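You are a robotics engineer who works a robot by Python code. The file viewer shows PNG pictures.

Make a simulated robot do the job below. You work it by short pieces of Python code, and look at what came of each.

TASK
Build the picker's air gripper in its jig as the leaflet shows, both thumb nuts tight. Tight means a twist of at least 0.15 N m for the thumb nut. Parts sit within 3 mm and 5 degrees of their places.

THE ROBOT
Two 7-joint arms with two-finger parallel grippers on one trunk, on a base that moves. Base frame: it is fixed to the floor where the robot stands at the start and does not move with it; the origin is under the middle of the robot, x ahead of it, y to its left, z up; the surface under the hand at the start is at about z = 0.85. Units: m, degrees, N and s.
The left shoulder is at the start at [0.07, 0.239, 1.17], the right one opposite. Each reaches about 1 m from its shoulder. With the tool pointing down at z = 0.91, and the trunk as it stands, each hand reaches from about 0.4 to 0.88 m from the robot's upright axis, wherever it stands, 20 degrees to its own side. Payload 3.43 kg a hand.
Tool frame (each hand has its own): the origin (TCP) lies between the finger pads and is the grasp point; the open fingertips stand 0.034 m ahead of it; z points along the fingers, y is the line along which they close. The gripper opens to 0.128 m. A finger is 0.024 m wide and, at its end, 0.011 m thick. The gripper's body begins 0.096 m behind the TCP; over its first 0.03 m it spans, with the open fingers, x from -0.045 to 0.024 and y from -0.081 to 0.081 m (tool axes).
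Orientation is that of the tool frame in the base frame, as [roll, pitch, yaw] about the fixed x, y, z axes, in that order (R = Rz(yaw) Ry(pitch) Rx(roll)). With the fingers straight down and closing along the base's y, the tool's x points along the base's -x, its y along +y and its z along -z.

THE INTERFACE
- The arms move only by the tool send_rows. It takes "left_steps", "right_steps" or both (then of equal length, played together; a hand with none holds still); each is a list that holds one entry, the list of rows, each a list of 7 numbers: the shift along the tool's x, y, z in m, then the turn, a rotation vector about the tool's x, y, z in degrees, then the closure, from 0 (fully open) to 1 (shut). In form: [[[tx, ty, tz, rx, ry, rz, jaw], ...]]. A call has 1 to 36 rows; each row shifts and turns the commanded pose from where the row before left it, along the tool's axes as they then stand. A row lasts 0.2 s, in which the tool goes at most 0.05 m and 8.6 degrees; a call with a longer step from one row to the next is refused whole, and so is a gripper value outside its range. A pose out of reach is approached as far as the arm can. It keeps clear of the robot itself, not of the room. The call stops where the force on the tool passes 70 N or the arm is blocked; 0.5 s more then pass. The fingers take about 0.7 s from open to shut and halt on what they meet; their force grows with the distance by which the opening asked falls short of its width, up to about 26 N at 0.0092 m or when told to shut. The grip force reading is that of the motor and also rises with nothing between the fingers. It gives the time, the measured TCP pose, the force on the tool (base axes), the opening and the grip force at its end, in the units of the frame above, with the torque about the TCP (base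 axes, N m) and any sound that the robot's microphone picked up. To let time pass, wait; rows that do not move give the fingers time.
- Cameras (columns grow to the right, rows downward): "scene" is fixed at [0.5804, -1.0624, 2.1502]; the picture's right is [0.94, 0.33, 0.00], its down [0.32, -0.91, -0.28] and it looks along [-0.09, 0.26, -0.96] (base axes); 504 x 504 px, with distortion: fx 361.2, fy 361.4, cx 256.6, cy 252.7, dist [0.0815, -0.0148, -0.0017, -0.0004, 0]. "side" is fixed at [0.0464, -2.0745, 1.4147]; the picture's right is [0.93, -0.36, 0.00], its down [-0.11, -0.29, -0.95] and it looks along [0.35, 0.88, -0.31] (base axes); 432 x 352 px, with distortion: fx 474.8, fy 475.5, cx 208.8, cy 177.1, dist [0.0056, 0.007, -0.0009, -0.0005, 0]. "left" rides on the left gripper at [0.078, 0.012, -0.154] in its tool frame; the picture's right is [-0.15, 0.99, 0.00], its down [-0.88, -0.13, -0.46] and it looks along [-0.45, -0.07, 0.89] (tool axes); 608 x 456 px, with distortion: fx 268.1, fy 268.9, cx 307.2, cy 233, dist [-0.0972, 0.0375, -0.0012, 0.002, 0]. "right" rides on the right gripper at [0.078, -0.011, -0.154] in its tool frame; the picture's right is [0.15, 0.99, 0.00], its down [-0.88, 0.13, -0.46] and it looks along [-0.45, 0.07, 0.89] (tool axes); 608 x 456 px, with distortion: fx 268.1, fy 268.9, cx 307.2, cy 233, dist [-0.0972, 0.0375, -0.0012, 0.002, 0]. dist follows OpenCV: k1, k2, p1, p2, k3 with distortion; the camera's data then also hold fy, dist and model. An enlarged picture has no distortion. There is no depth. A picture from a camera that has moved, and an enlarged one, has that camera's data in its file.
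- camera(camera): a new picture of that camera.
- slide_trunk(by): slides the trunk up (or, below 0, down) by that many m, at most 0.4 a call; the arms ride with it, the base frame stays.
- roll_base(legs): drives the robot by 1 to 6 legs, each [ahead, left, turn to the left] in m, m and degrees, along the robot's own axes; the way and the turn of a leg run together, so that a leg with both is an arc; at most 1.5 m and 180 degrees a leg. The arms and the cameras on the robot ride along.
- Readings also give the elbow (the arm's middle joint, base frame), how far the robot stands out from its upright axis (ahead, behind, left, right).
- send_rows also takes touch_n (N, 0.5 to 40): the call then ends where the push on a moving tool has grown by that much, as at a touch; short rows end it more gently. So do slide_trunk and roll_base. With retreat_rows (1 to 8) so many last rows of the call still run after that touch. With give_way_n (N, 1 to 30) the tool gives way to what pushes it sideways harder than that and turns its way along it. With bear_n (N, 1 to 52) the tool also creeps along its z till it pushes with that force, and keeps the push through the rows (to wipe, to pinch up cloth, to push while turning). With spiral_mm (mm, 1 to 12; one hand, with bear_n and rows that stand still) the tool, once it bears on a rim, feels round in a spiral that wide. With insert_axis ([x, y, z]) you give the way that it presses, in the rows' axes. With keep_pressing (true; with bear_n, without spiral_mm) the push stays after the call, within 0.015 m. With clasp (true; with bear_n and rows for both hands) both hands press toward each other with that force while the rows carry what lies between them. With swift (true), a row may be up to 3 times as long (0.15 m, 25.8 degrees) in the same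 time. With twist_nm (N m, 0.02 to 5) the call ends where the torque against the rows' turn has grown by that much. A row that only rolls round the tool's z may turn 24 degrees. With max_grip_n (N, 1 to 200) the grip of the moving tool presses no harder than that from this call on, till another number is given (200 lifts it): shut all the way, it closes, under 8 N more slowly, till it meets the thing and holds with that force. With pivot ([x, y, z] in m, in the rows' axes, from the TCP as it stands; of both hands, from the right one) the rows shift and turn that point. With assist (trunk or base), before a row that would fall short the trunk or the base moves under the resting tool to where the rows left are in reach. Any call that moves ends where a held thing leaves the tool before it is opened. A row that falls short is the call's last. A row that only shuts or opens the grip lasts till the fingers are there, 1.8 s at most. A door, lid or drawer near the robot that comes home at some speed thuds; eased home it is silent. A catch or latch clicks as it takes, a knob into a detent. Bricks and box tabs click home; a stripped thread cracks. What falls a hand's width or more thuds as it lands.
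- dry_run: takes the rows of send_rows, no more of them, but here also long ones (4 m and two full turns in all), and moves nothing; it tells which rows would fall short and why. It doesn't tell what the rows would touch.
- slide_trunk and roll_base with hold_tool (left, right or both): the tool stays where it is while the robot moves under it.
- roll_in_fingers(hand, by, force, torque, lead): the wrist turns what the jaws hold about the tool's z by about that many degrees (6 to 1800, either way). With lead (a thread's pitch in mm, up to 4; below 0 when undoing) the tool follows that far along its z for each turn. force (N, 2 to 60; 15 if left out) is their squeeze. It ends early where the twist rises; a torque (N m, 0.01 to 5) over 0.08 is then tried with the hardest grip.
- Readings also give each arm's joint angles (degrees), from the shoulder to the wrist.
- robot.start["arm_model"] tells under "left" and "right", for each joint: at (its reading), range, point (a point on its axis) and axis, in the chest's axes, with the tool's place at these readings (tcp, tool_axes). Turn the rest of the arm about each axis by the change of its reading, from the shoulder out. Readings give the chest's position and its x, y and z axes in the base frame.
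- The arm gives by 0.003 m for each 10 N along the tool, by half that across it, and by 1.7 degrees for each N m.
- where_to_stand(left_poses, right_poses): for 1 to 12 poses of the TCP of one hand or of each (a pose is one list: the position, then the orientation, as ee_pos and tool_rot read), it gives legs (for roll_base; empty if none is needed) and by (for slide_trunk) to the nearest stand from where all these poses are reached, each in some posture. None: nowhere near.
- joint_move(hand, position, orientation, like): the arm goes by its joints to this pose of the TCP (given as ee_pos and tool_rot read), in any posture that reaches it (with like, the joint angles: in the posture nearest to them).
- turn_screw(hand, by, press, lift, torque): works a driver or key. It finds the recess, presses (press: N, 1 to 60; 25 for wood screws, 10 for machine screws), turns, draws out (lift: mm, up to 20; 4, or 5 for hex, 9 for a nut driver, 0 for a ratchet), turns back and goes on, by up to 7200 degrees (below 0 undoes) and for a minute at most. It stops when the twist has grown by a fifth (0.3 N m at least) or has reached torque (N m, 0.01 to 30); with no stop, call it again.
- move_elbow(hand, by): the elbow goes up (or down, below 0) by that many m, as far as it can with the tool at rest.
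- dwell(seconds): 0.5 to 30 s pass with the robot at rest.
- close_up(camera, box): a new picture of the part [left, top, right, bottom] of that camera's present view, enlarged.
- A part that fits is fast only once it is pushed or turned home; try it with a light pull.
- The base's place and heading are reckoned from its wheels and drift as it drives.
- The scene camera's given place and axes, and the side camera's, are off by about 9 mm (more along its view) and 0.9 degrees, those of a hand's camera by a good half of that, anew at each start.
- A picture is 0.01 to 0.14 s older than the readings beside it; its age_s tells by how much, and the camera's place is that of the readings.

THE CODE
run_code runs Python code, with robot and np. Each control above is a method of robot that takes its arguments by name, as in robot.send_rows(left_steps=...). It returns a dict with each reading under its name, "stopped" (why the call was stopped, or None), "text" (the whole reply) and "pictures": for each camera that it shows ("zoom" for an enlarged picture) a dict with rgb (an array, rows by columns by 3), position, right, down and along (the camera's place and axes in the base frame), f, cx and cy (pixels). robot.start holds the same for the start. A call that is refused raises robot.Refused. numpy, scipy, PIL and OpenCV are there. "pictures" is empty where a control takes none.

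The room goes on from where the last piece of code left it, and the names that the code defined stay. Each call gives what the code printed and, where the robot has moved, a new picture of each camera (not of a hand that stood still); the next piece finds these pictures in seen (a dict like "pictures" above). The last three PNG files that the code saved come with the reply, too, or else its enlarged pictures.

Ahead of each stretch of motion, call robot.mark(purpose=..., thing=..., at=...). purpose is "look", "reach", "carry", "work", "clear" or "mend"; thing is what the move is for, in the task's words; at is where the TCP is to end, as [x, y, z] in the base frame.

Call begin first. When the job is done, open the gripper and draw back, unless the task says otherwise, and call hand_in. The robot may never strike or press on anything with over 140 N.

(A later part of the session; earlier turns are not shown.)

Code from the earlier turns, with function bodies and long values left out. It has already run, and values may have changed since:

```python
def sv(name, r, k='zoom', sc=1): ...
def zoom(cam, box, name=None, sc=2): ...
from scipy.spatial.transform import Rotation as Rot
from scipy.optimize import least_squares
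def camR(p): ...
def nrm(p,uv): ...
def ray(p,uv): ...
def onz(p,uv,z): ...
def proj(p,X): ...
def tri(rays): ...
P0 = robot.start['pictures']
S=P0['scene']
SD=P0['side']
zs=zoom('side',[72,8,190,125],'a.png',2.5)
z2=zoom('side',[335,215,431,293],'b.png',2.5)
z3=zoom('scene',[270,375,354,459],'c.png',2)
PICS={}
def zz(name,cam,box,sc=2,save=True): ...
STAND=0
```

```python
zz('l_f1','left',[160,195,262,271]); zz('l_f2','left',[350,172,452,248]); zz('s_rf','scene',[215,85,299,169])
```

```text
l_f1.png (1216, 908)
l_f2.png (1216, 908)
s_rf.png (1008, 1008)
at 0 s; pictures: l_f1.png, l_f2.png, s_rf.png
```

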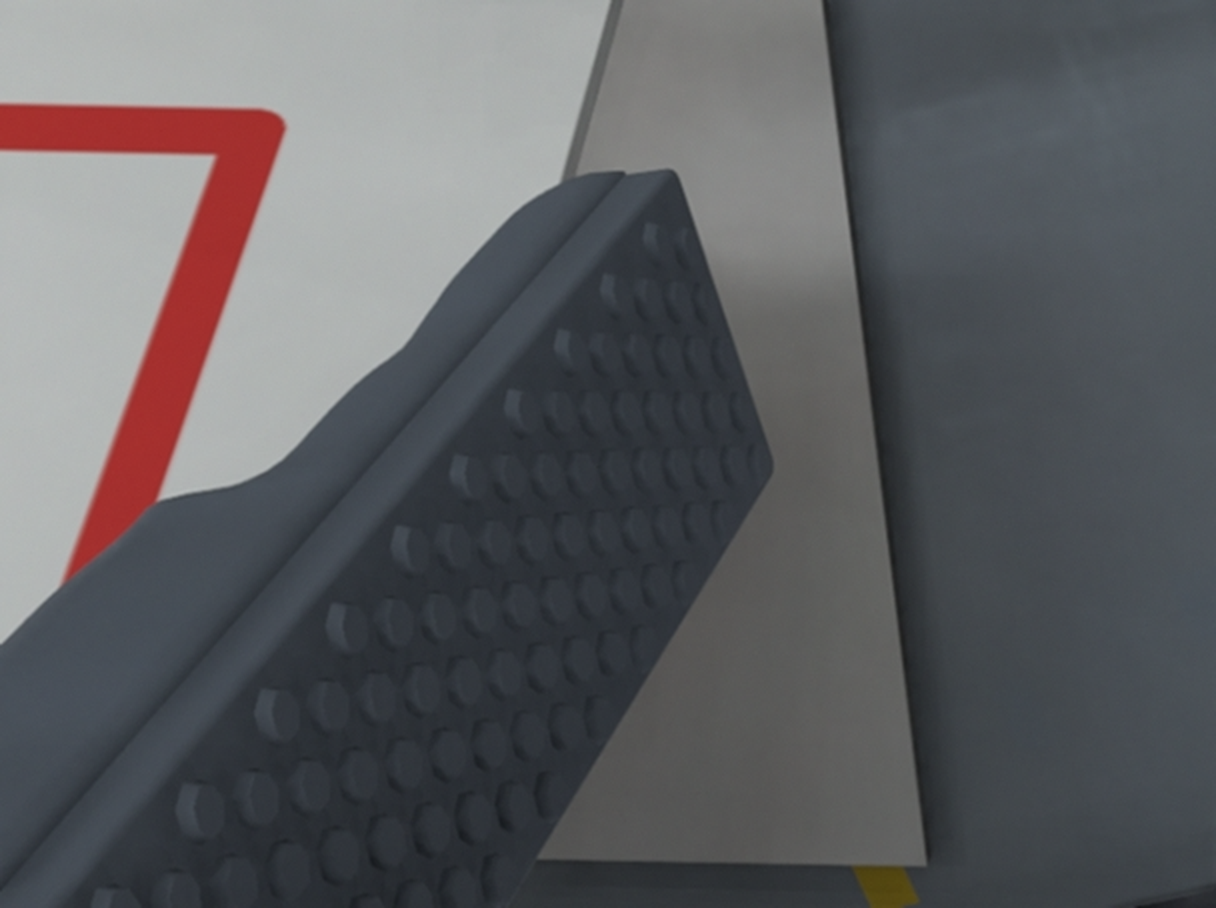

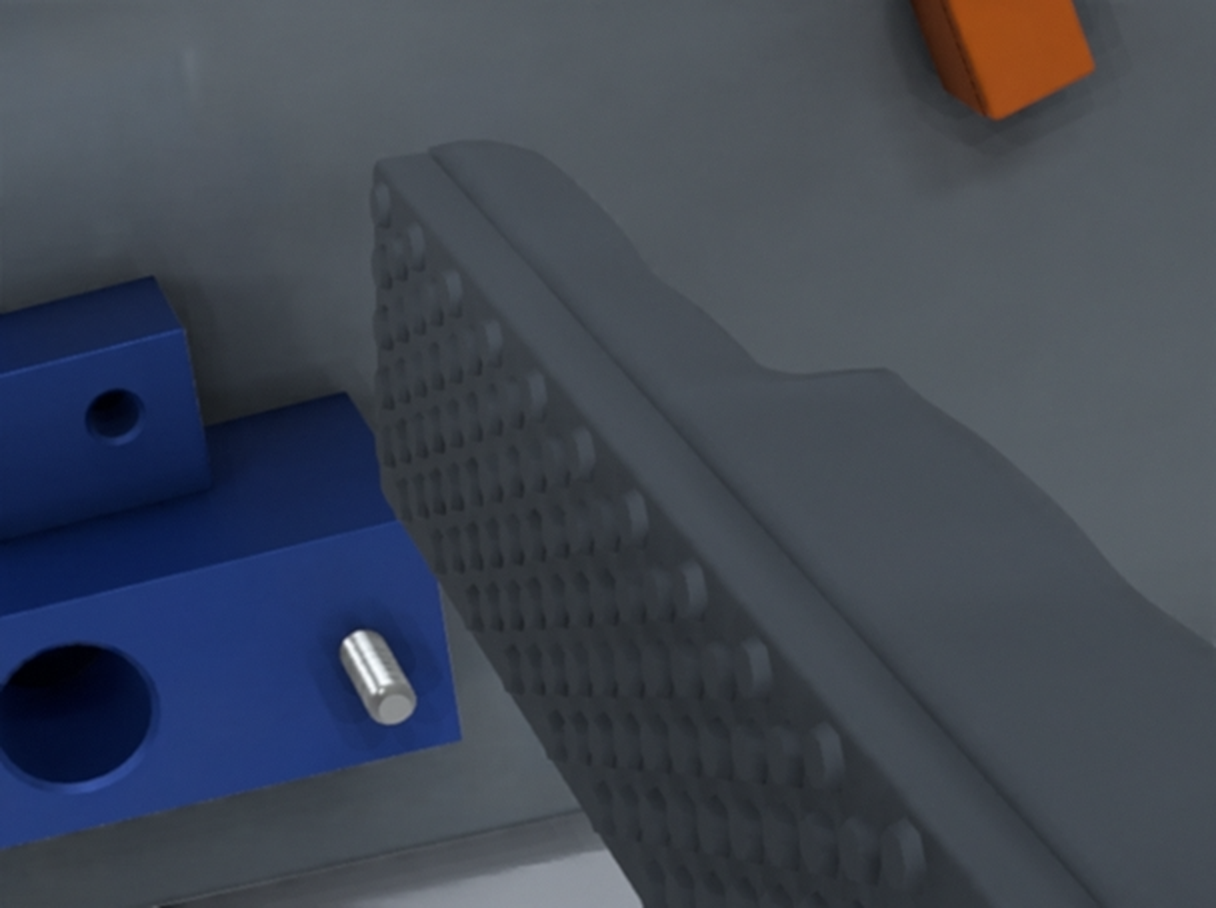

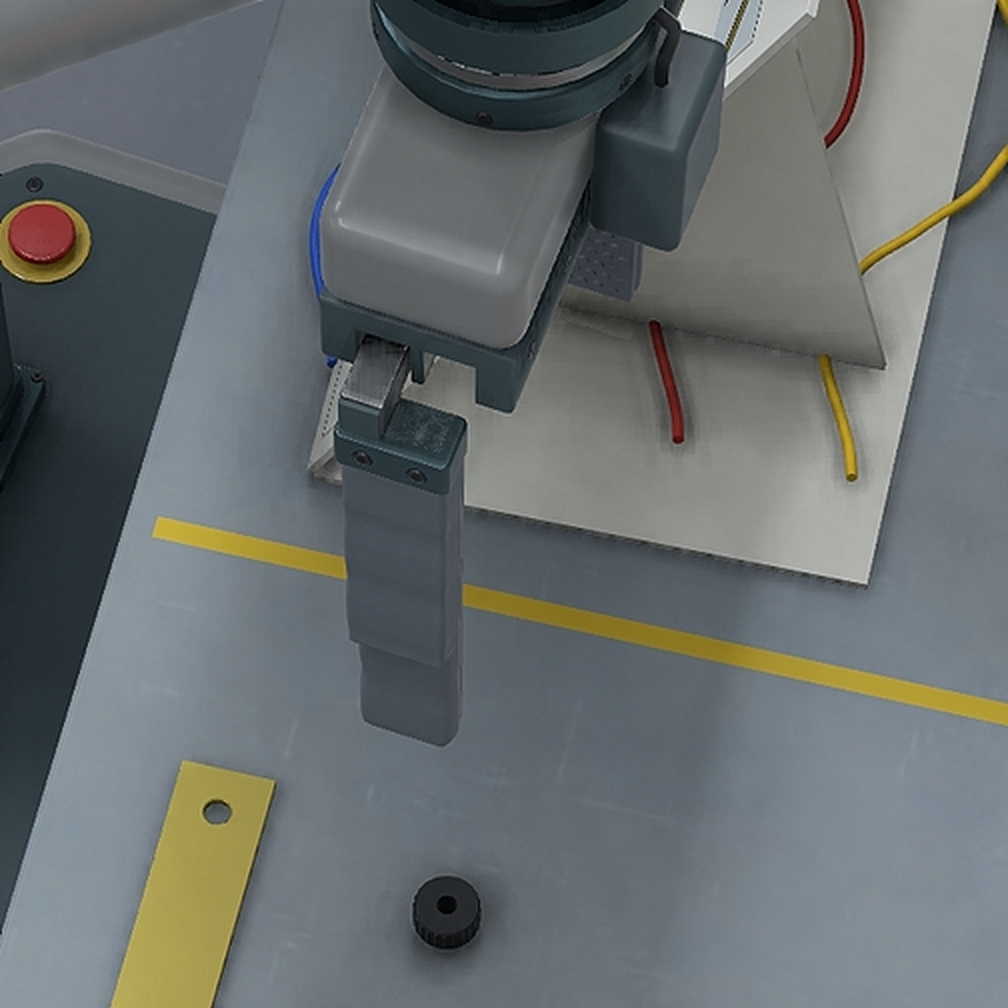

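```python
zz('r_f1','right',[160,175,262,251]); zz('r_f2','right',[350,200,452,276]); zz('s_top','scene',[220,0,420,200])
```

```text
r_f1.png (1216, 908)
r_f2.png (1216, 908)
s_top.png (1008, 1008)
at 0 s; pictures: r_f1.png, r_f2.png, s_top.png
```

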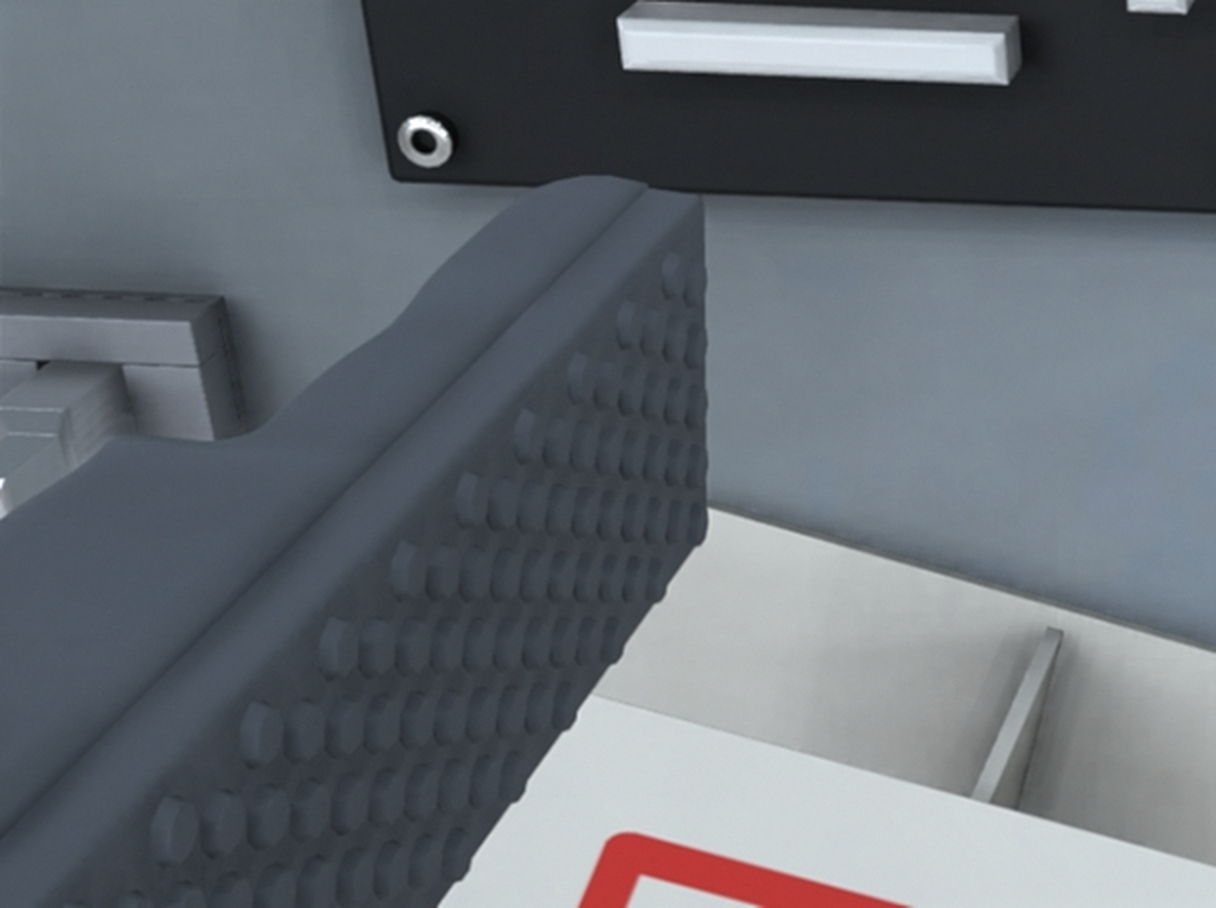

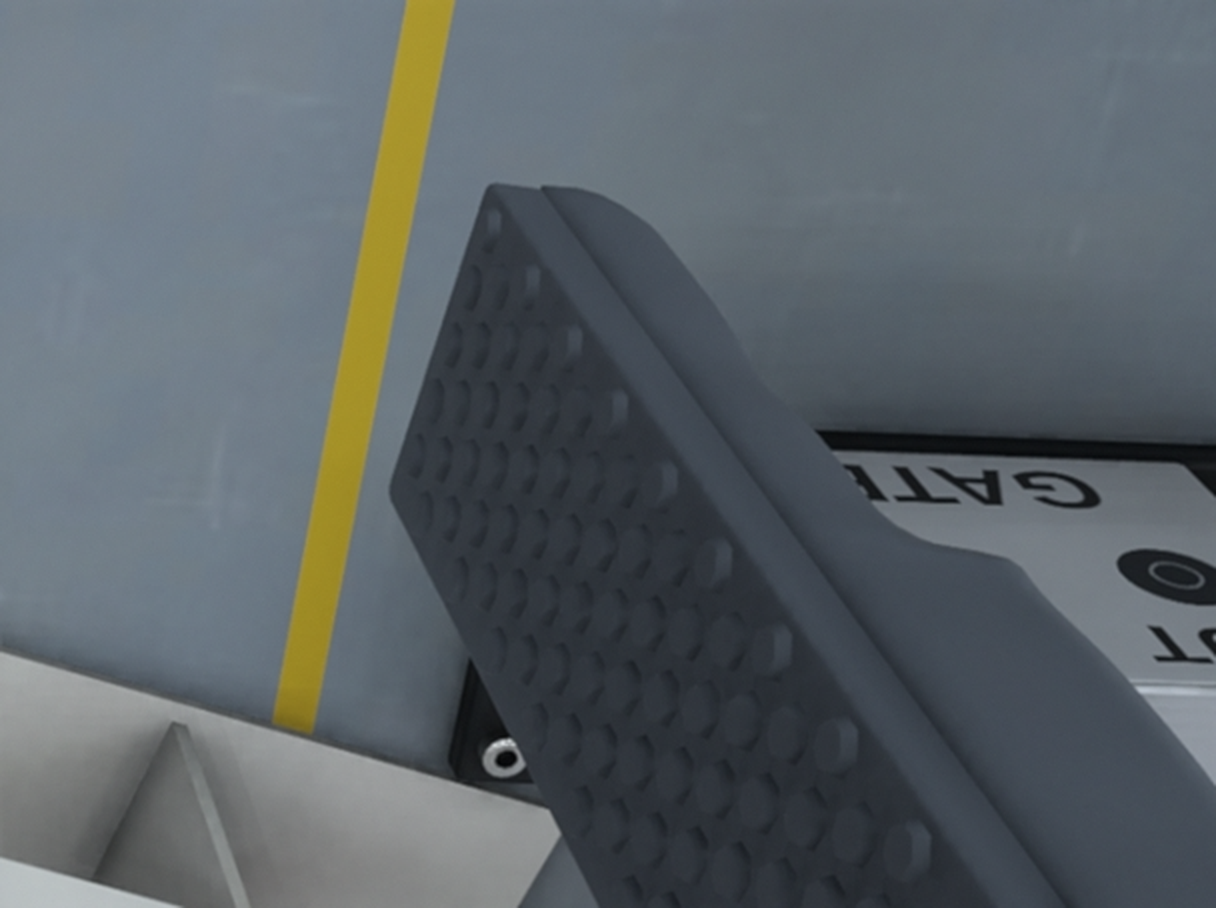

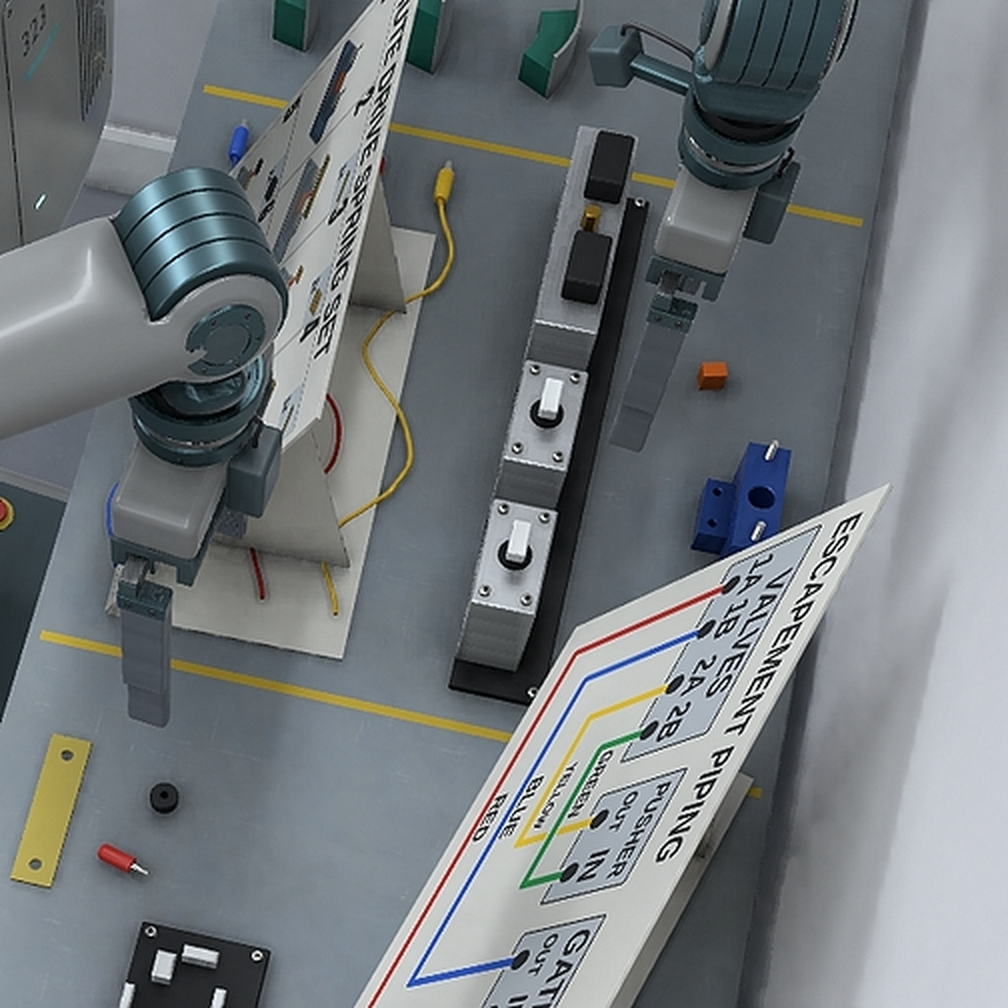

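```python
def Rrpy(r): return Rot.from_euler('xyz',r,degrees=True).as_matrix()
def rv(v): return Rot.from_rotvec(v).as_matrix()
MOUNT={}
for h in ['left','right']:
    Rt=Rrpy(robot.start[h+'_tool_rot']); pt=np.array(robot.start[h+'_ee_pos'])
    MOUNT[h]=(Rt.T@camR(P0[h]), Rt.T@(P0[h]['position']-pt))
    print(h,MOUNT[h])
DELTA={c:np.zeros(6) for c in ['scene','side','left','right']}
def campose(p,D=None):
    d=(D or DELTA)[p['cam']]; R=camR(p)
    return R@rv(d[3:]), np.array(p['position'])+R@d[:3]
def toolpose(p):
    Rm,tm=MOUNT[p['cam']]; Rt=camR(p)@Rm.T
    return Rt, np.array(p['position'])-Rt@tm
def pn(name,UV):
    p=PICS[name]; sc=p['sc']; return nrm(p,((UV[0]+.5)/sc-.5,(UV[1]+.5)/sc-.5))
def RAY(name,UV):
    R,t=campose(PICS[name]); d=R@pn(name,UV); return t,d/np.linalg.norm(d)
def ONZ(name,UV,z):
    o,d=RAY(name,UV); return o+d*(z-o[2])/d[2]
def PROJ(name,X):
    p=PICS[name]; R,t=campose(p); c=(np.atleast_2d(X)-t)@R
    uv=np.c_[p['f']*c[:,0]/c[:,2]+p['cx'],p['f']*c[:,1]/c[:,2]+p['cy']]
    uv=(uv+.5)*p['sc']-.5
    return uv[0] if np.ndim(X)==1 else uv
OBS=[]
def ob(pic,**kw):
    for k,v in kw.items(): OBS.append((pic,k,v))
ob('s_jig',jFL=(499,386),jBL=(709,434),jFR=(414,704),jBR=(629,753),nut1=(526,117),yhL=(334,39),yhR=(271,254),cvL=(206,850),cvR=(22,946))
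ob('s_rack',fit1=(445,312),fit2=(427,384),pist=(267,765),sp_BL=(121,798),agBL=(407,634),agTL=(777,660),cvL=(138,100),cvR=(15,164))
ob('s_val',g1=(203,633),g2=(286,652),g3=(240,469),g4=(323,485),p1=(268,347),p2=(350,364),p3=(304,190),p4=(385,207),vb=(300,837),stL=(785,339),stR=(755,500),bore=(757,447),hL=(668,437),hR=(657,499),escBL=(385,709))
ob('r_jig',jFL=(585,514),jBL=(594,781),jFR=(136,495),jBR=(180,764),nut1=(969,469),yhL=(1066,148),yhR=(716,131))
ob('r_cov',cvL=(630,317),cvR=(451,142),fit1=(527,778),fit2=(438,775),agBL=(228,783),yl2=(130,28))
ob('r_f2',vb=(505,759))
ob('l_val',g1=(89,364),g2=(138,474),g3=(335,290),g4=(374,408),p1=(531,232),p2=(562,355),p3=(806,152),p4=(824,282),vb=(179,516),stL=(883,757),stR=(680,805),bore=(775,762),hL=(788,658),hR=(711,677),escBL=(190,598))
ob('d_jig',jFL=(254,253),jBL=(460,220),jFR=(377,361),jBR=(594,324),nut1=(121,173),cvR=(165,560),fit1=(907,390),fit2=(962,429),yl2=(180,737))
ob('d_val',g1=(546,656),g2=(615,648),g3=(487,621),p1=(444,596),p2=(511,588),p3=(390,563),vb=(698,822),escBL=(711,666))
ob('d_spr',pist=(784,194),sp_FL=(390,408),agBL=(799,158))
# finger pad corners in the hand cameras: (pic, sign x, sign y, gap, UV)
FOBS=[('l_f1',1,-1,.128,(674,167)),('l_f1',-1,-1,.128,(776,468)),('l_f2',1,1,.128,(376,160)),('l_f2',-1,1,.128,(383,490)),
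      ('r_f1',1,-1,.128,(703,195)),('r_f1',-1,-1,.128,(705,538)),('r_f2',1,1,.128,(490,181)),('r_f2',-1,1,.128,(388,493))]
# fingertip middles seen by fixed cameras: (pic, hand, point in tool frame, UV)
TOBS=[('d_val','right',(0,-.072,.034),(320,286)),('d_val','right',(0,.064,.034),(242,228)),('d_val','left',(0,-.072,.034),(643,339)),('d_val','left',(0,.064,.034),(562,292)),
      ('s_rf','right',(0,-.073,.034),(405,735)),('s_val','left',(0,-.073,.034),(483,350))]
START={h:(Rrpy(robot.start[h+'_tool_rot']),np.array(robot.start[h+'_ee_pos'])) for h in ['left','right']}
PTS={}; FING=np.array([.0115,.0005,.034])
def BA(verbose=True):
    global FING
    from collections import Counter
    cnt=Counter(k for _,k,_ in OBS); names=[k for k in cnt if cnt[k]>1]
    obs=[(pc,k,pn(pc,uv)) for pc,k,uv in OBS if cnt[k]>1]
    X0=np.array([tri([RAY(pc,uv) for pc,k,uv in OBS if k==n])[0] for n in names])
    cams=list(DELTA); idx={n:i for i,n in enumerate(names)}
    Rn={pc:camR(PICS[pc]) for pc in PICS}
    fo=[(pc,sx,sy,g,pn(pc,uv),toolpose(PICS[pc])) for pc,sx,sy,g,uv in FOBS]
    to=[(pc,START[h][0]@np.array(x)+START[h][1],pn(pc,uv)) for pc,h,x,uv in TOBS]
    def res(x):
        D={c:x[6*i:6*i+6] for i,c in enumerate(cams)}; F=x[24:27]; X=x[27:].reshape(-1,3); out=[]
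        Rd={c:rv(D[c][3:]) for c in cams}
        def e(pc,Xw,n,s):
            p=PICS[pc]; c=(Rn[pc]@Rd[p['cam']]).T@(Xw-p['position']-Rn[pc]@D[p['cam']][:3]); return (c[:2]/c[2]-n[:2])*p['f']*p['sc']/s
        for pc,k,n in obs: out+=list(e(pc,X[idx[k]],n,1.5))
        for pc,sx,sy,g,n,(Rt,pt) in fo: out+=list(e(pc,pt+Rt@np.array([sx*F[0],sy*(g/2+F[1]),F[2]]),n,3))
        for pc,Xw,n in to: out+=list(e(pc,Xw,n,4))
        for c in cams:
            s=1 if c in('scene','side') else .55
            out+=list(D[c][:3]/(np.array([.006,.006,.012])*s))+list(D[c][3:]/(np.radians(.6)*s))
        out+=list((F-[.0115,.0005,.034])/[.0006,.0005,.0005])
        return np.array(out)
    x0=np.r_[np.concatenate([DELTA[c] for c in cams]),FING,X0.ravel()]
    s=least_squares(res,x0,x_scale=.001,loss='soft_l1',f_scale=2)
    for i,c in enumerate(cams): DELTA[c]=s.x[6*i:6*i+6]
    FING=s.x[24:27]
    for n in names: PTS[n]=s.x[27:].reshape(-1,3)[idx[n]]
    r=res(s.x)
    if verbose:
        for c in cams: print(c,DELTA[c][:3]*1000,np.degrees(DELTA[c][3:]))
        print('fing',FING,'rms',np.sqrt(np.mean(r**2)))
        for i,(pc,k,n) in enumerate(obs):
            if np.hypot(*r[2*i:2*i+2])>2: print('  big',pc,k,r[2*i:2*i+2])
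        print('finger/tip res',r[2*len(obs):2*(len(obs)+len(fo)+len(to))].round(1))
BA()
for n in PTS: print(n,PTS[n])
```

```text
left (array([[-0.1433, -0.8792, -0.4544],
       [ 0.9897, -0.1269, -0.0665],
       [ 0.0008, -0.4592,  0.8883]]), array([ 0.0786,  0.0133, -0.1536]))
right (array([[ 0.1484, -0.8802, -0.4508],
       [ 0.9889,  0.1323,  0.0673],
       [ 0.0004, -0.4558,  0.8901]]), array([ 0.0751, -0.0116, -0.1539]))
scene [ 2.4667  4.0046 10.42  ] [-1.0653  0.742  -0.4871]
side [ 6.3734  5.1876 -2.2886] [0.8175 0.4264 0.2624]
left [ 4.5676  2.6366 -5.8427] [ 0.0407 -0.0561  0.2615]
right [ 2.0552 -7.6382  0.5942] [-0.4941  0.142   0.0724]
fing [0.0118 0.0008 0.0338] rms 0.42196706312872445
finger/tip res [ 0.3 -0.2 -0.3  0.5  0.  -0.5  0.   0.4 -0.   0.6  0.1 -1.  -0.2 -0.2 -0.   0.   0.1 -0.2  0.2  0.5  0.1 -0.3  0.4 -0.4  0.6 -0.2 -0.2 -1.2]
jFL [ 0.3735 -0.5011  0.8622]
jBL [ 0.4552 -0.4923  0.862 ]
jFR [ 0.3877 -0.6323  0.8621]
jBR [ 0.4692 -0.6234  0.8617]
nut1 [ 0.3445 -0.3911  0.8639]
yhL [ 0.26   -0.3793  0.8526]
yhR [ 0.2701 -0.4745  0.8524]
cvL [ 0.3347 -0.7102  0.856 ]
cvR [ 0.2849 -0.7674  0.8561]
fit1 [ 0.5343 -0.7713  0.879 ]
fit2 [ 0.5385 -0.8112  0.8789]
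pist [ 0.5273 -1.023   0.8838]
agBL [ 0.572  -0.9347  0.8515]
g1 [ 0.5261 -0.1864  0.9369]
g2 [ 0.5577 -0.1831  0.9367]
g3 [ 0.5181 -0.113   0.9368]
g4 [ 0.5498 -0.1095  0.9377]
p1 [ 0.5121 -0.0573  0.9369]
p2 [ 0.5439 -0.0539  0.9371]
p3 [0.5043 0.0165 0.9372]
p4 [0.5361 0.02   0.9367]
vb [ 0.5857 -0.2058  0.8612]
stL [0.7005 0.0398 0.9096]
stR [ 0.7087 -0.0358  0.9102]
bore [0.705  0.0026 0.8929]
hL [0.6723 0.0134 0.871 ]
hR [ 0.6756 -0.0168  0.8716]
escBL [ 0.5999 -0.185   0.9249]
yl2 [ 0.2661 -0.8803  0.8476]
at 0 s; pictures: none, as the robot has not moved
```

```python
for h in ['left','right']:
    r=robot.camera(camera=h); print(r['text']); print(r.keys()); p=r['pictures'][h]; print(p['position'],p['right'],p['down'],p['along'])
print(PICS['r_f1']['position'],PICS['r_f1']['along'],PICS['l_f1']['position'],PICS['l_f1']['along'])
print(robot.start['text'])
import inspect
print([m for m in dir(robot) if not m.startswith('_')])
```

```text
taken
dict_keys(['stopped', 'text', 'taken', 'pictures'])
[ 0.5105 -0.0495  1.2501] [0.145  0.9894 0.0007] [ 0.8798 -0.1293  0.4575] [ 0.4527 -0.0657 -0.8893]
taken
dict_keys(['stopped', 'text', 'taken', 'pictures'])
[ 0.2986 -0.4408  1.3417] [-0.1484  0.9889  0.0016] [0.881  0.1315 0.4545] [ 0.4493  0.0688 -0.8907]
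[ 0.2986 -0.4408  1.3417] [ 0.4493  0.0688 -0.8907] [ 0.5105 -0.0495  1.2501] [ 0.4527 -0.0657 -0.8893]
time: 0.0
left_ee_pos: [0.5888, -0.0627, 1.0963]
left_tool_rot: [179.9, -0.1, 179.9]
left_force: [0.5, -0.6, -0.1]
left_ft_torque: [0.0, 0.0, -0.04]
left_finger_gap: 0.1279
left_gripper_force: 0.1
left_joint angles: [102.1, 6.5, -81.7, 83.3, -79.1, 100.7, -101.3]
left_elbow: [0.489, 0.2599, 1.2664]
right_ee_pos: [0.3734, -0.4289, 1.1877]
right_tool_rot: [179.9, -0.1, 180.0]
right_force: [0.3, 0.0, -0.3]
right_ft_torque: [0.02, 0.01, 0.01]
right_finger_gap: 0.128
right_gripper_force: 0.1
right_joint angles: [1.4, 116.4, 24.7, 121.8, -54.0, 95.8, -140.7]
right_elbow: [0.0972, -0.6201, 1.3733]
trunk travel left (down, up): [-0.65, 0.29]
robot x, y, heading: [0.0023, -0.0007, 0.1]
stands out: [0.635, 0.299, 0.323, 0.707]
chest position: [0.0047, -0.0015, 1.1695]
chest axes: [[1.0, 0.0, -0.0034], [0.0, 1.0, 0.0019], [0.0034, -0.0019, 1.0]]
['Refused', 'start']
at 0 s; pictures: none, as the robot has not moved
```

```python
for k,p in [('S',S),('SD',SD),('L0',P0['left']),('R0',P0['right'])]:
    q=dict(p); q['cam']={'S':'scene','SD':'side','L0':'left','R0':'right'}[k]; q['sc']=1; q['stand']=0; PICS[k]=q
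for k,p,c,sc in [('z_nutside',z2,'side',2.5),('z_nut',z3,'scene',2),('z_hand',zs,'side',2.5)]:
    q=dict(p); q['cam']=c; q['sc']=sc; q['stand']=0; PICS[k]=q
TH=np.radians(6.2); U=np.array([np.cos(TH),np.sin(TH),0]); V=np.array([-np.sin(TH),np.cos(TH),0]); Z=np.array([0,0,1.])
def B(X): X=np.array(X); return np.array([X@U,X@V,X[2]])
def W(b): return b[0]*U+b[1]*V+b[2]*Z
def T(*a):
    X,e=tri([RAY(a[i],a[i+1]) for i in range(0,len(a),2)]); return X,[float(x) for x in e]
def pr(n,X):
    if isinstance(X,tuple): print(n,X[0],'uv',B(X[0]),X[1])
    else: print(n,X,'uv',B(X))
for n in PTS: 
    if n[0] in 'jsbhcfn' or n=='pist': pr(n,PTS[n])
pr('back edge l',ONZ('l_val',(470,903),.849)); pr('back edge l',ONZ('l_val',(945,799),.849))
pr('back edge s',ONZ('s_val',(963,0),.849));pr('back edge s',ONZ('s_val',(882,470),.849));pr('back edge s',ONZ('z_nut',(788,0),.849));pr('back edge s',ONZ('z_nut',(615,1000),.849))
pr('back edge side',ONZ('z_nutside',(1080,735),.849)); pr('bench corner',ONZ('d_val',(290,368),.849))
pr('front edge',ONZ('s_jig',(192,0),.849)); pr('front edge',ONZ('s_jig',(0,660),.849))
pr('nut2',T('z_nut',(523,521),'z_nutside',(321,402)))
pr('AG TL',T('s_rack',(777,660),'SD',(275.5,139)))
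pr('AG TR',T('S',(281.5,488.5),'SD',(391.5,178)))
pr('AG BR',T('S',(230,447),'SD',(328,304)))
pr('AG foot',ONZ('z_nutside',(636,775),.852))
pr('ESC TL',T('s_top',(890,484),'d_val',(1045,62)))
pr('ESC TR',T('S',(335,211),'SD',(220,99)))
pr('ESC BR',T('s_jig',(815,686),'d_jig',(726,123)))
pr('ESC foot',ONZ('s_rack',(541,38),.852));pr('ESC foot',ONZ('s_rack',(808,182),.852));pr('ESC foot',ONZ('l_val',(253,545),.852))
pr('CH TR',T('s_rf',(815,12),'d_val',(236,279)))
pr('CH TR',T('R0',(427,85),'d_val',(236,279)))
pr('CH TL',T('s_top',(418,0),'SD',(83.5,96)))
pr('CH foot',ONZ('s_rf',(868,584),.852));pr('CH BR',ONZ('s_rf',(310,470),.855))
pr('spring',ONZ('s_rack',(950,293),.865)); pr('pad1',ONZ('s_rack',(841,487),.868)); pr('pad2',T('s_val',(663,191),'l_val',(1100,526)))
pr('leg',ONZ('SD',(101,240),.75))
for z in [.8,.7,.5,.3]: pr('leg',ONZ('SD',(103,300),z))
```

```text
jFL [ 0.3735 -0.5011  0.8622] uv [ 0.3172 -0.5385  0.8622]
jBL [ 0.4552 -0.4923  0.862 ] uv [ 0.3994 -0.5386  0.862 ]
jFR [ 0.3877 -0.6323  0.8621] uv [ 0.3172 -0.6705  0.8621]
jBR [ 0.4692 -0.6234  0.8617] uv [ 0.3992 -0.6704  0.8617]
nut1 [ 0.3445 -0.3911  0.8639] uv [ 0.3002 -0.4261  0.8639]
cvL [ 0.3347 -0.7102  0.856 ] uv [ 0.2561 -0.7422  0.856 ]
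cvR [ 0.2849 -0.7674  0.8561] uv [ 0.2004 -0.7937  0.8561]
fit1 [ 0.5343 -0.7713  0.879 ] uv [ 0.4478 -0.8245  0.879 ]
fit2 [ 0.5385 -0.8112  0.8789] uv [ 0.4477 -0.8646  0.8789]
pist [ 0.5273 -1.023   0.8838] uv [ 0.4137 -1.074   0.8838]
stL [0.7005 0.0398 0.9096] uv [ 0.7007 -0.0361  0.9096]
stR [ 0.7087 -0.0358  0.9102] uv [ 0.7007 -0.1121  0.9102]
bore [0.705  0.0026 0.8929] uv [ 0.7012 -0.0736  0.8929]
hL [0.6723 0.0134 0.871 ] uv [ 0.6698 -0.0593  0.871 ]
hR [ 0.6756 -0.0168  0.8716] uv [ 0.6698 -0.0897  0.8716]
back edge l [ 0.7806 -0.1354  0.849 ] uv [ 0.7614 -0.2189  0.849 ]
back edge l [0.7581 0.0808 0.849 ] uv [ 0.7624 -0.0015  0.849 ]
back edge s [0.7342 0.2854 0.849 ] uv [0.7607 0.2044 0.849 ]
back edge s [0.7602 0.0472 0.849 ] uv [ 0.7608 -0.0352  0.849 ]
back edge s [ 0.8759 -1.0358  0.849 ] uv [ 0.7589 -1.1243  0.849 ]
back edge s [ 0.904  -1.2935  0.849 ] uv [ 0.759  -1.3835  0.849 ]
back edge side [ 0.8989 -1.3584  0.849 ] uv [ 0.7469 -1.4475  0.849 ]
bench corner [0.6625 1.0336 0.849 ] uv [0.7702 0.956  0.849 ]
front edge [ 0.2004 -0.3805  0.849 ] uv [ 0.1582 -0.3999  0.849 ]
front edge [ 0.2335 -0.6647  0.849 ] uv [ 0.1603 -0.686   0.849 ]
nut2 [ 0.8433 -1.1881  0.8582] uv [ 0.71   -1.2722  0.8582] [1.0, 1.0]
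AG TL [ 0.7232 -0.9181  1.1094] uv [ 0.6198 -0.9908  1.1094] [0.2, 0.2]
AG TR [ 0.7628 -1.3389  1.1102] uv [ 0.6137 -1.4135  1.1102] [0.2, 0.2]
AG BR [ 0.6171 -1.3558  0.8522] uv [ 0.467  -1.4145  0.8522] [2.7, 2.7]
AG foot [ 0.7978 -1.3405  0.852 ] uv [ 0.6484 -1.4188  0.852 ]
ESC TL [ 0.7485 -0.2092  1.1823] uv [ 0.7216 -0.2888  1.1823] [0.8, 0.8]
ESC TR [ 0.6756 -0.6265  1.1879] uv [ 0.604  -0.6958  1.1879] [0.8, 0.8]
ESC BR [ 0.5287 -0.5981  0.923 ] uv [ 0.461  -0.6517  0.923 ] [0.3, 0.3]
ESC foot [ 0.5322 -0.5986  0.852 ] uv [ 0.4644 -0.6525  0.852 ]
ESC foot [ 0.6974 -0.6277  0.852 ] uv [ 0.6255 -0.6994  0.852 ]
ESC foot [ 0.6027 -0.185   0.852 ] uv [ 0.5792 -0.249   0.852 ]
CH TR [ 0.3946 -0.2286  1.1141] uv [ 0.3676 -0.2699  1.1141] [0.4, 0.4]
CH TR [ 0.3197 -0.3775  1.1478] uv [ 0.277  -0.4098  1.1478] [47.6, 47.6]
CH TL [0.3388 0.1273 1.1178] uv [0.3506 0.09   1.1178] [10.1, 10.1]
CH foot [ 0.4348 -0.2238  0.852 ] uv [ 0.4081 -0.2695  0.852 ]
CH BR [ 0.2449 -0.2494  0.855 ] uv [ 0.2165 -0.2744  0.855 ]
spring [ 0.7867 -0.6656  0.865 ] uv [ 0.7102 -0.7467  0.865 ]
pad1 [ 0.7613 -0.787   0.868 ] uv [ 0.6719 -0.8646  0.868 ]
pad2 [0.6393 0.1313 0.8662] uv [0.6497 0.0615 0.8662] [0.3, 0.3]
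leg [ 0.2535 -0.6239  0.75  ] uv [ 0.1847 -0.6476  0.75  ]
leg [ 0.1852 -1.0729  0.8   ] uv [ 0.0682 -1.0866  0.8   ]
leg [ 0.2072 -0.9079  0.7   ] uv [ 0.1079 -0.925   0.7   ]
leg [ 0.2512 -0.5778  0.5   ] uv [ 0.1873 -0.6016  0.5   ]
leg [ 0.2952 -0.2478  0.3   ] uv [ 0.2667 -0.2782  0.3   ]
at 0 s; pictures: none, as the robot has not moved
```

```python
zz('d_base','side',[0,180,210,351],2.5,save=False); zz('s_base','scene',[60,0,300,240],2,save=False)
pr('green btn',T('d_base',(46,716),'s_base',(551,670)))
pr('col foot FR',T('d_base',(85,660),'s_base',(594,628)))
zb=T('d_base',(46,716),'s_base',(551,670))[0][2]
for uv in [(245,432),(418,470),(447,585),(297,702),(20,755)]: print('top plate',uv,ONZ('d_base',uv,zb))
for uv in [(484,665),(320,805),(25,868)]:
    print('strip',uv,[ONZ('d_base',uv,zb-d) for d in (.05,.08)])
for uv in [(456,580),(522,722),(615,752)]: print('s rim',ONZ('s_base',uv,zb-.03))
# leg edges: intersect with planes u=const
for uv in [(483,240),(498,270),(552,325),(527,860),(588,850)]:
    o,d=RAY('d_base',uv)
    print(uv,[B(o+d*(u-o@U)/(d@U)).round(3) for u in (.17,.19,.21,.23)])
pr('far leg',ONZ('d_base',(240,388),0)); pr('far leg',ONZ('d_base',(272,384),0)); pr('end wall',ONZ('d_base',(400,333),0));pr('end wall',ONZ('d_base',(100,393),0))
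zz('s_spring','scene',[300,240,384,324]); zz('l_pad2','left',[385,135,487,211]); zz('d_pist','side',[195,215,267,274],2.5)
```

```text
green btn [-0.0834 -0.2028  0.2677] uv [-0.1049 -0.1926  0.2677] [2.1, 2.1]
col foot FR [-0.0537 -0.123   0.2645] uv [-0.0667 -0.1165  0.2645] [1.9, 1.9]
top plate (245, 432) [0.0981 0.2462 0.2677]
top plate (418, 470) [0.2473 0.1019 0.2677]
top plate (447, 585) [ 0.243  -0.1208  0.2677]
top plate (297, 702) [ 0.1039 -0.2568  0.2677]
top plate (20, 755) [-0.1044 -0.2498  0.2677]
strip (484, 665) [array([ 0.2622, -0.1803,  0.2177]), array([ 0.2675, -0.1325,  0.1877])]
strip (320, 805) [array([ 0.1103, -0.3308,  0.2177]), array([ 0.1118, -0.2868,  0.1877])]
strip (25, 868) [array([-0.1062, -0.3267,  0.2177]), array([-0.1101, -0.2826,  0.1877])]
s rim [-0.2673 -0.107   0.2377]
s rim [-0.099  -0.2752  0.2377]
s rim [ 0.0349 -0.2734  0.2377]
(483, 240) [array([ 0.17 , -0.627,  0.792]), array([ 0.19 , -0.543,  0.756]), array([ 0.21 , -0.459,  0.72 ]), array([ 0.23 , -0.375,  0.684])]
(498, 270) [array([ 0.17 , -0.66 ,  0.784]), array([ 0.19 , -0.578,  0.747]), array([ 0.21 , -0.496,  0.711]), array([ 0.23 , -0.414,  0.675])]
(552, 325) [array([ 0.17 , -0.78 ,  0.796]), array([ 0.19 , -0.705,  0.76 ]), array([ 0.21 , -0.63 ,  0.724]), array([ 0.23 , -0.554,  0.688])]
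(527, 860) [array([ 0.17 , -0.61 ,  0.312]), array([ 0.19 , -0.525,  0.248]), array([ 0.21 , -0.44 ,  0.184]), array([ 0.23 , -0.355,  0.12 ])]
(588, 850) [array([ 0.17 , -0.776,  0.429]), array([ 0.19 , -0.7  ,  0.372]), array([ 0.21 , -0.625,  0.315]), array([ 0.23 , -0.549,  0.258])]
far leg [0.1118 0.9181 0.    ] uv [0.2103 0.9007 0.    ]
far leg [0.1505 0.9144 0.    ] uv [0.2484 0.8928 0.    ]
end wall [0.3218 1.007  0.    ] uv [0.4286 0.9663 0.    ]
end wall [-0.0542  0.9705  0.    ] uv [0.0509 0.9707 0.    ]
s_spring.png (1008, 1008)
l_pad2.png (1216, 908)
d_pist.png (1080, 872)
at 0 s; pictures: s_spring.png, l_pad2.png, d_pist.png
```

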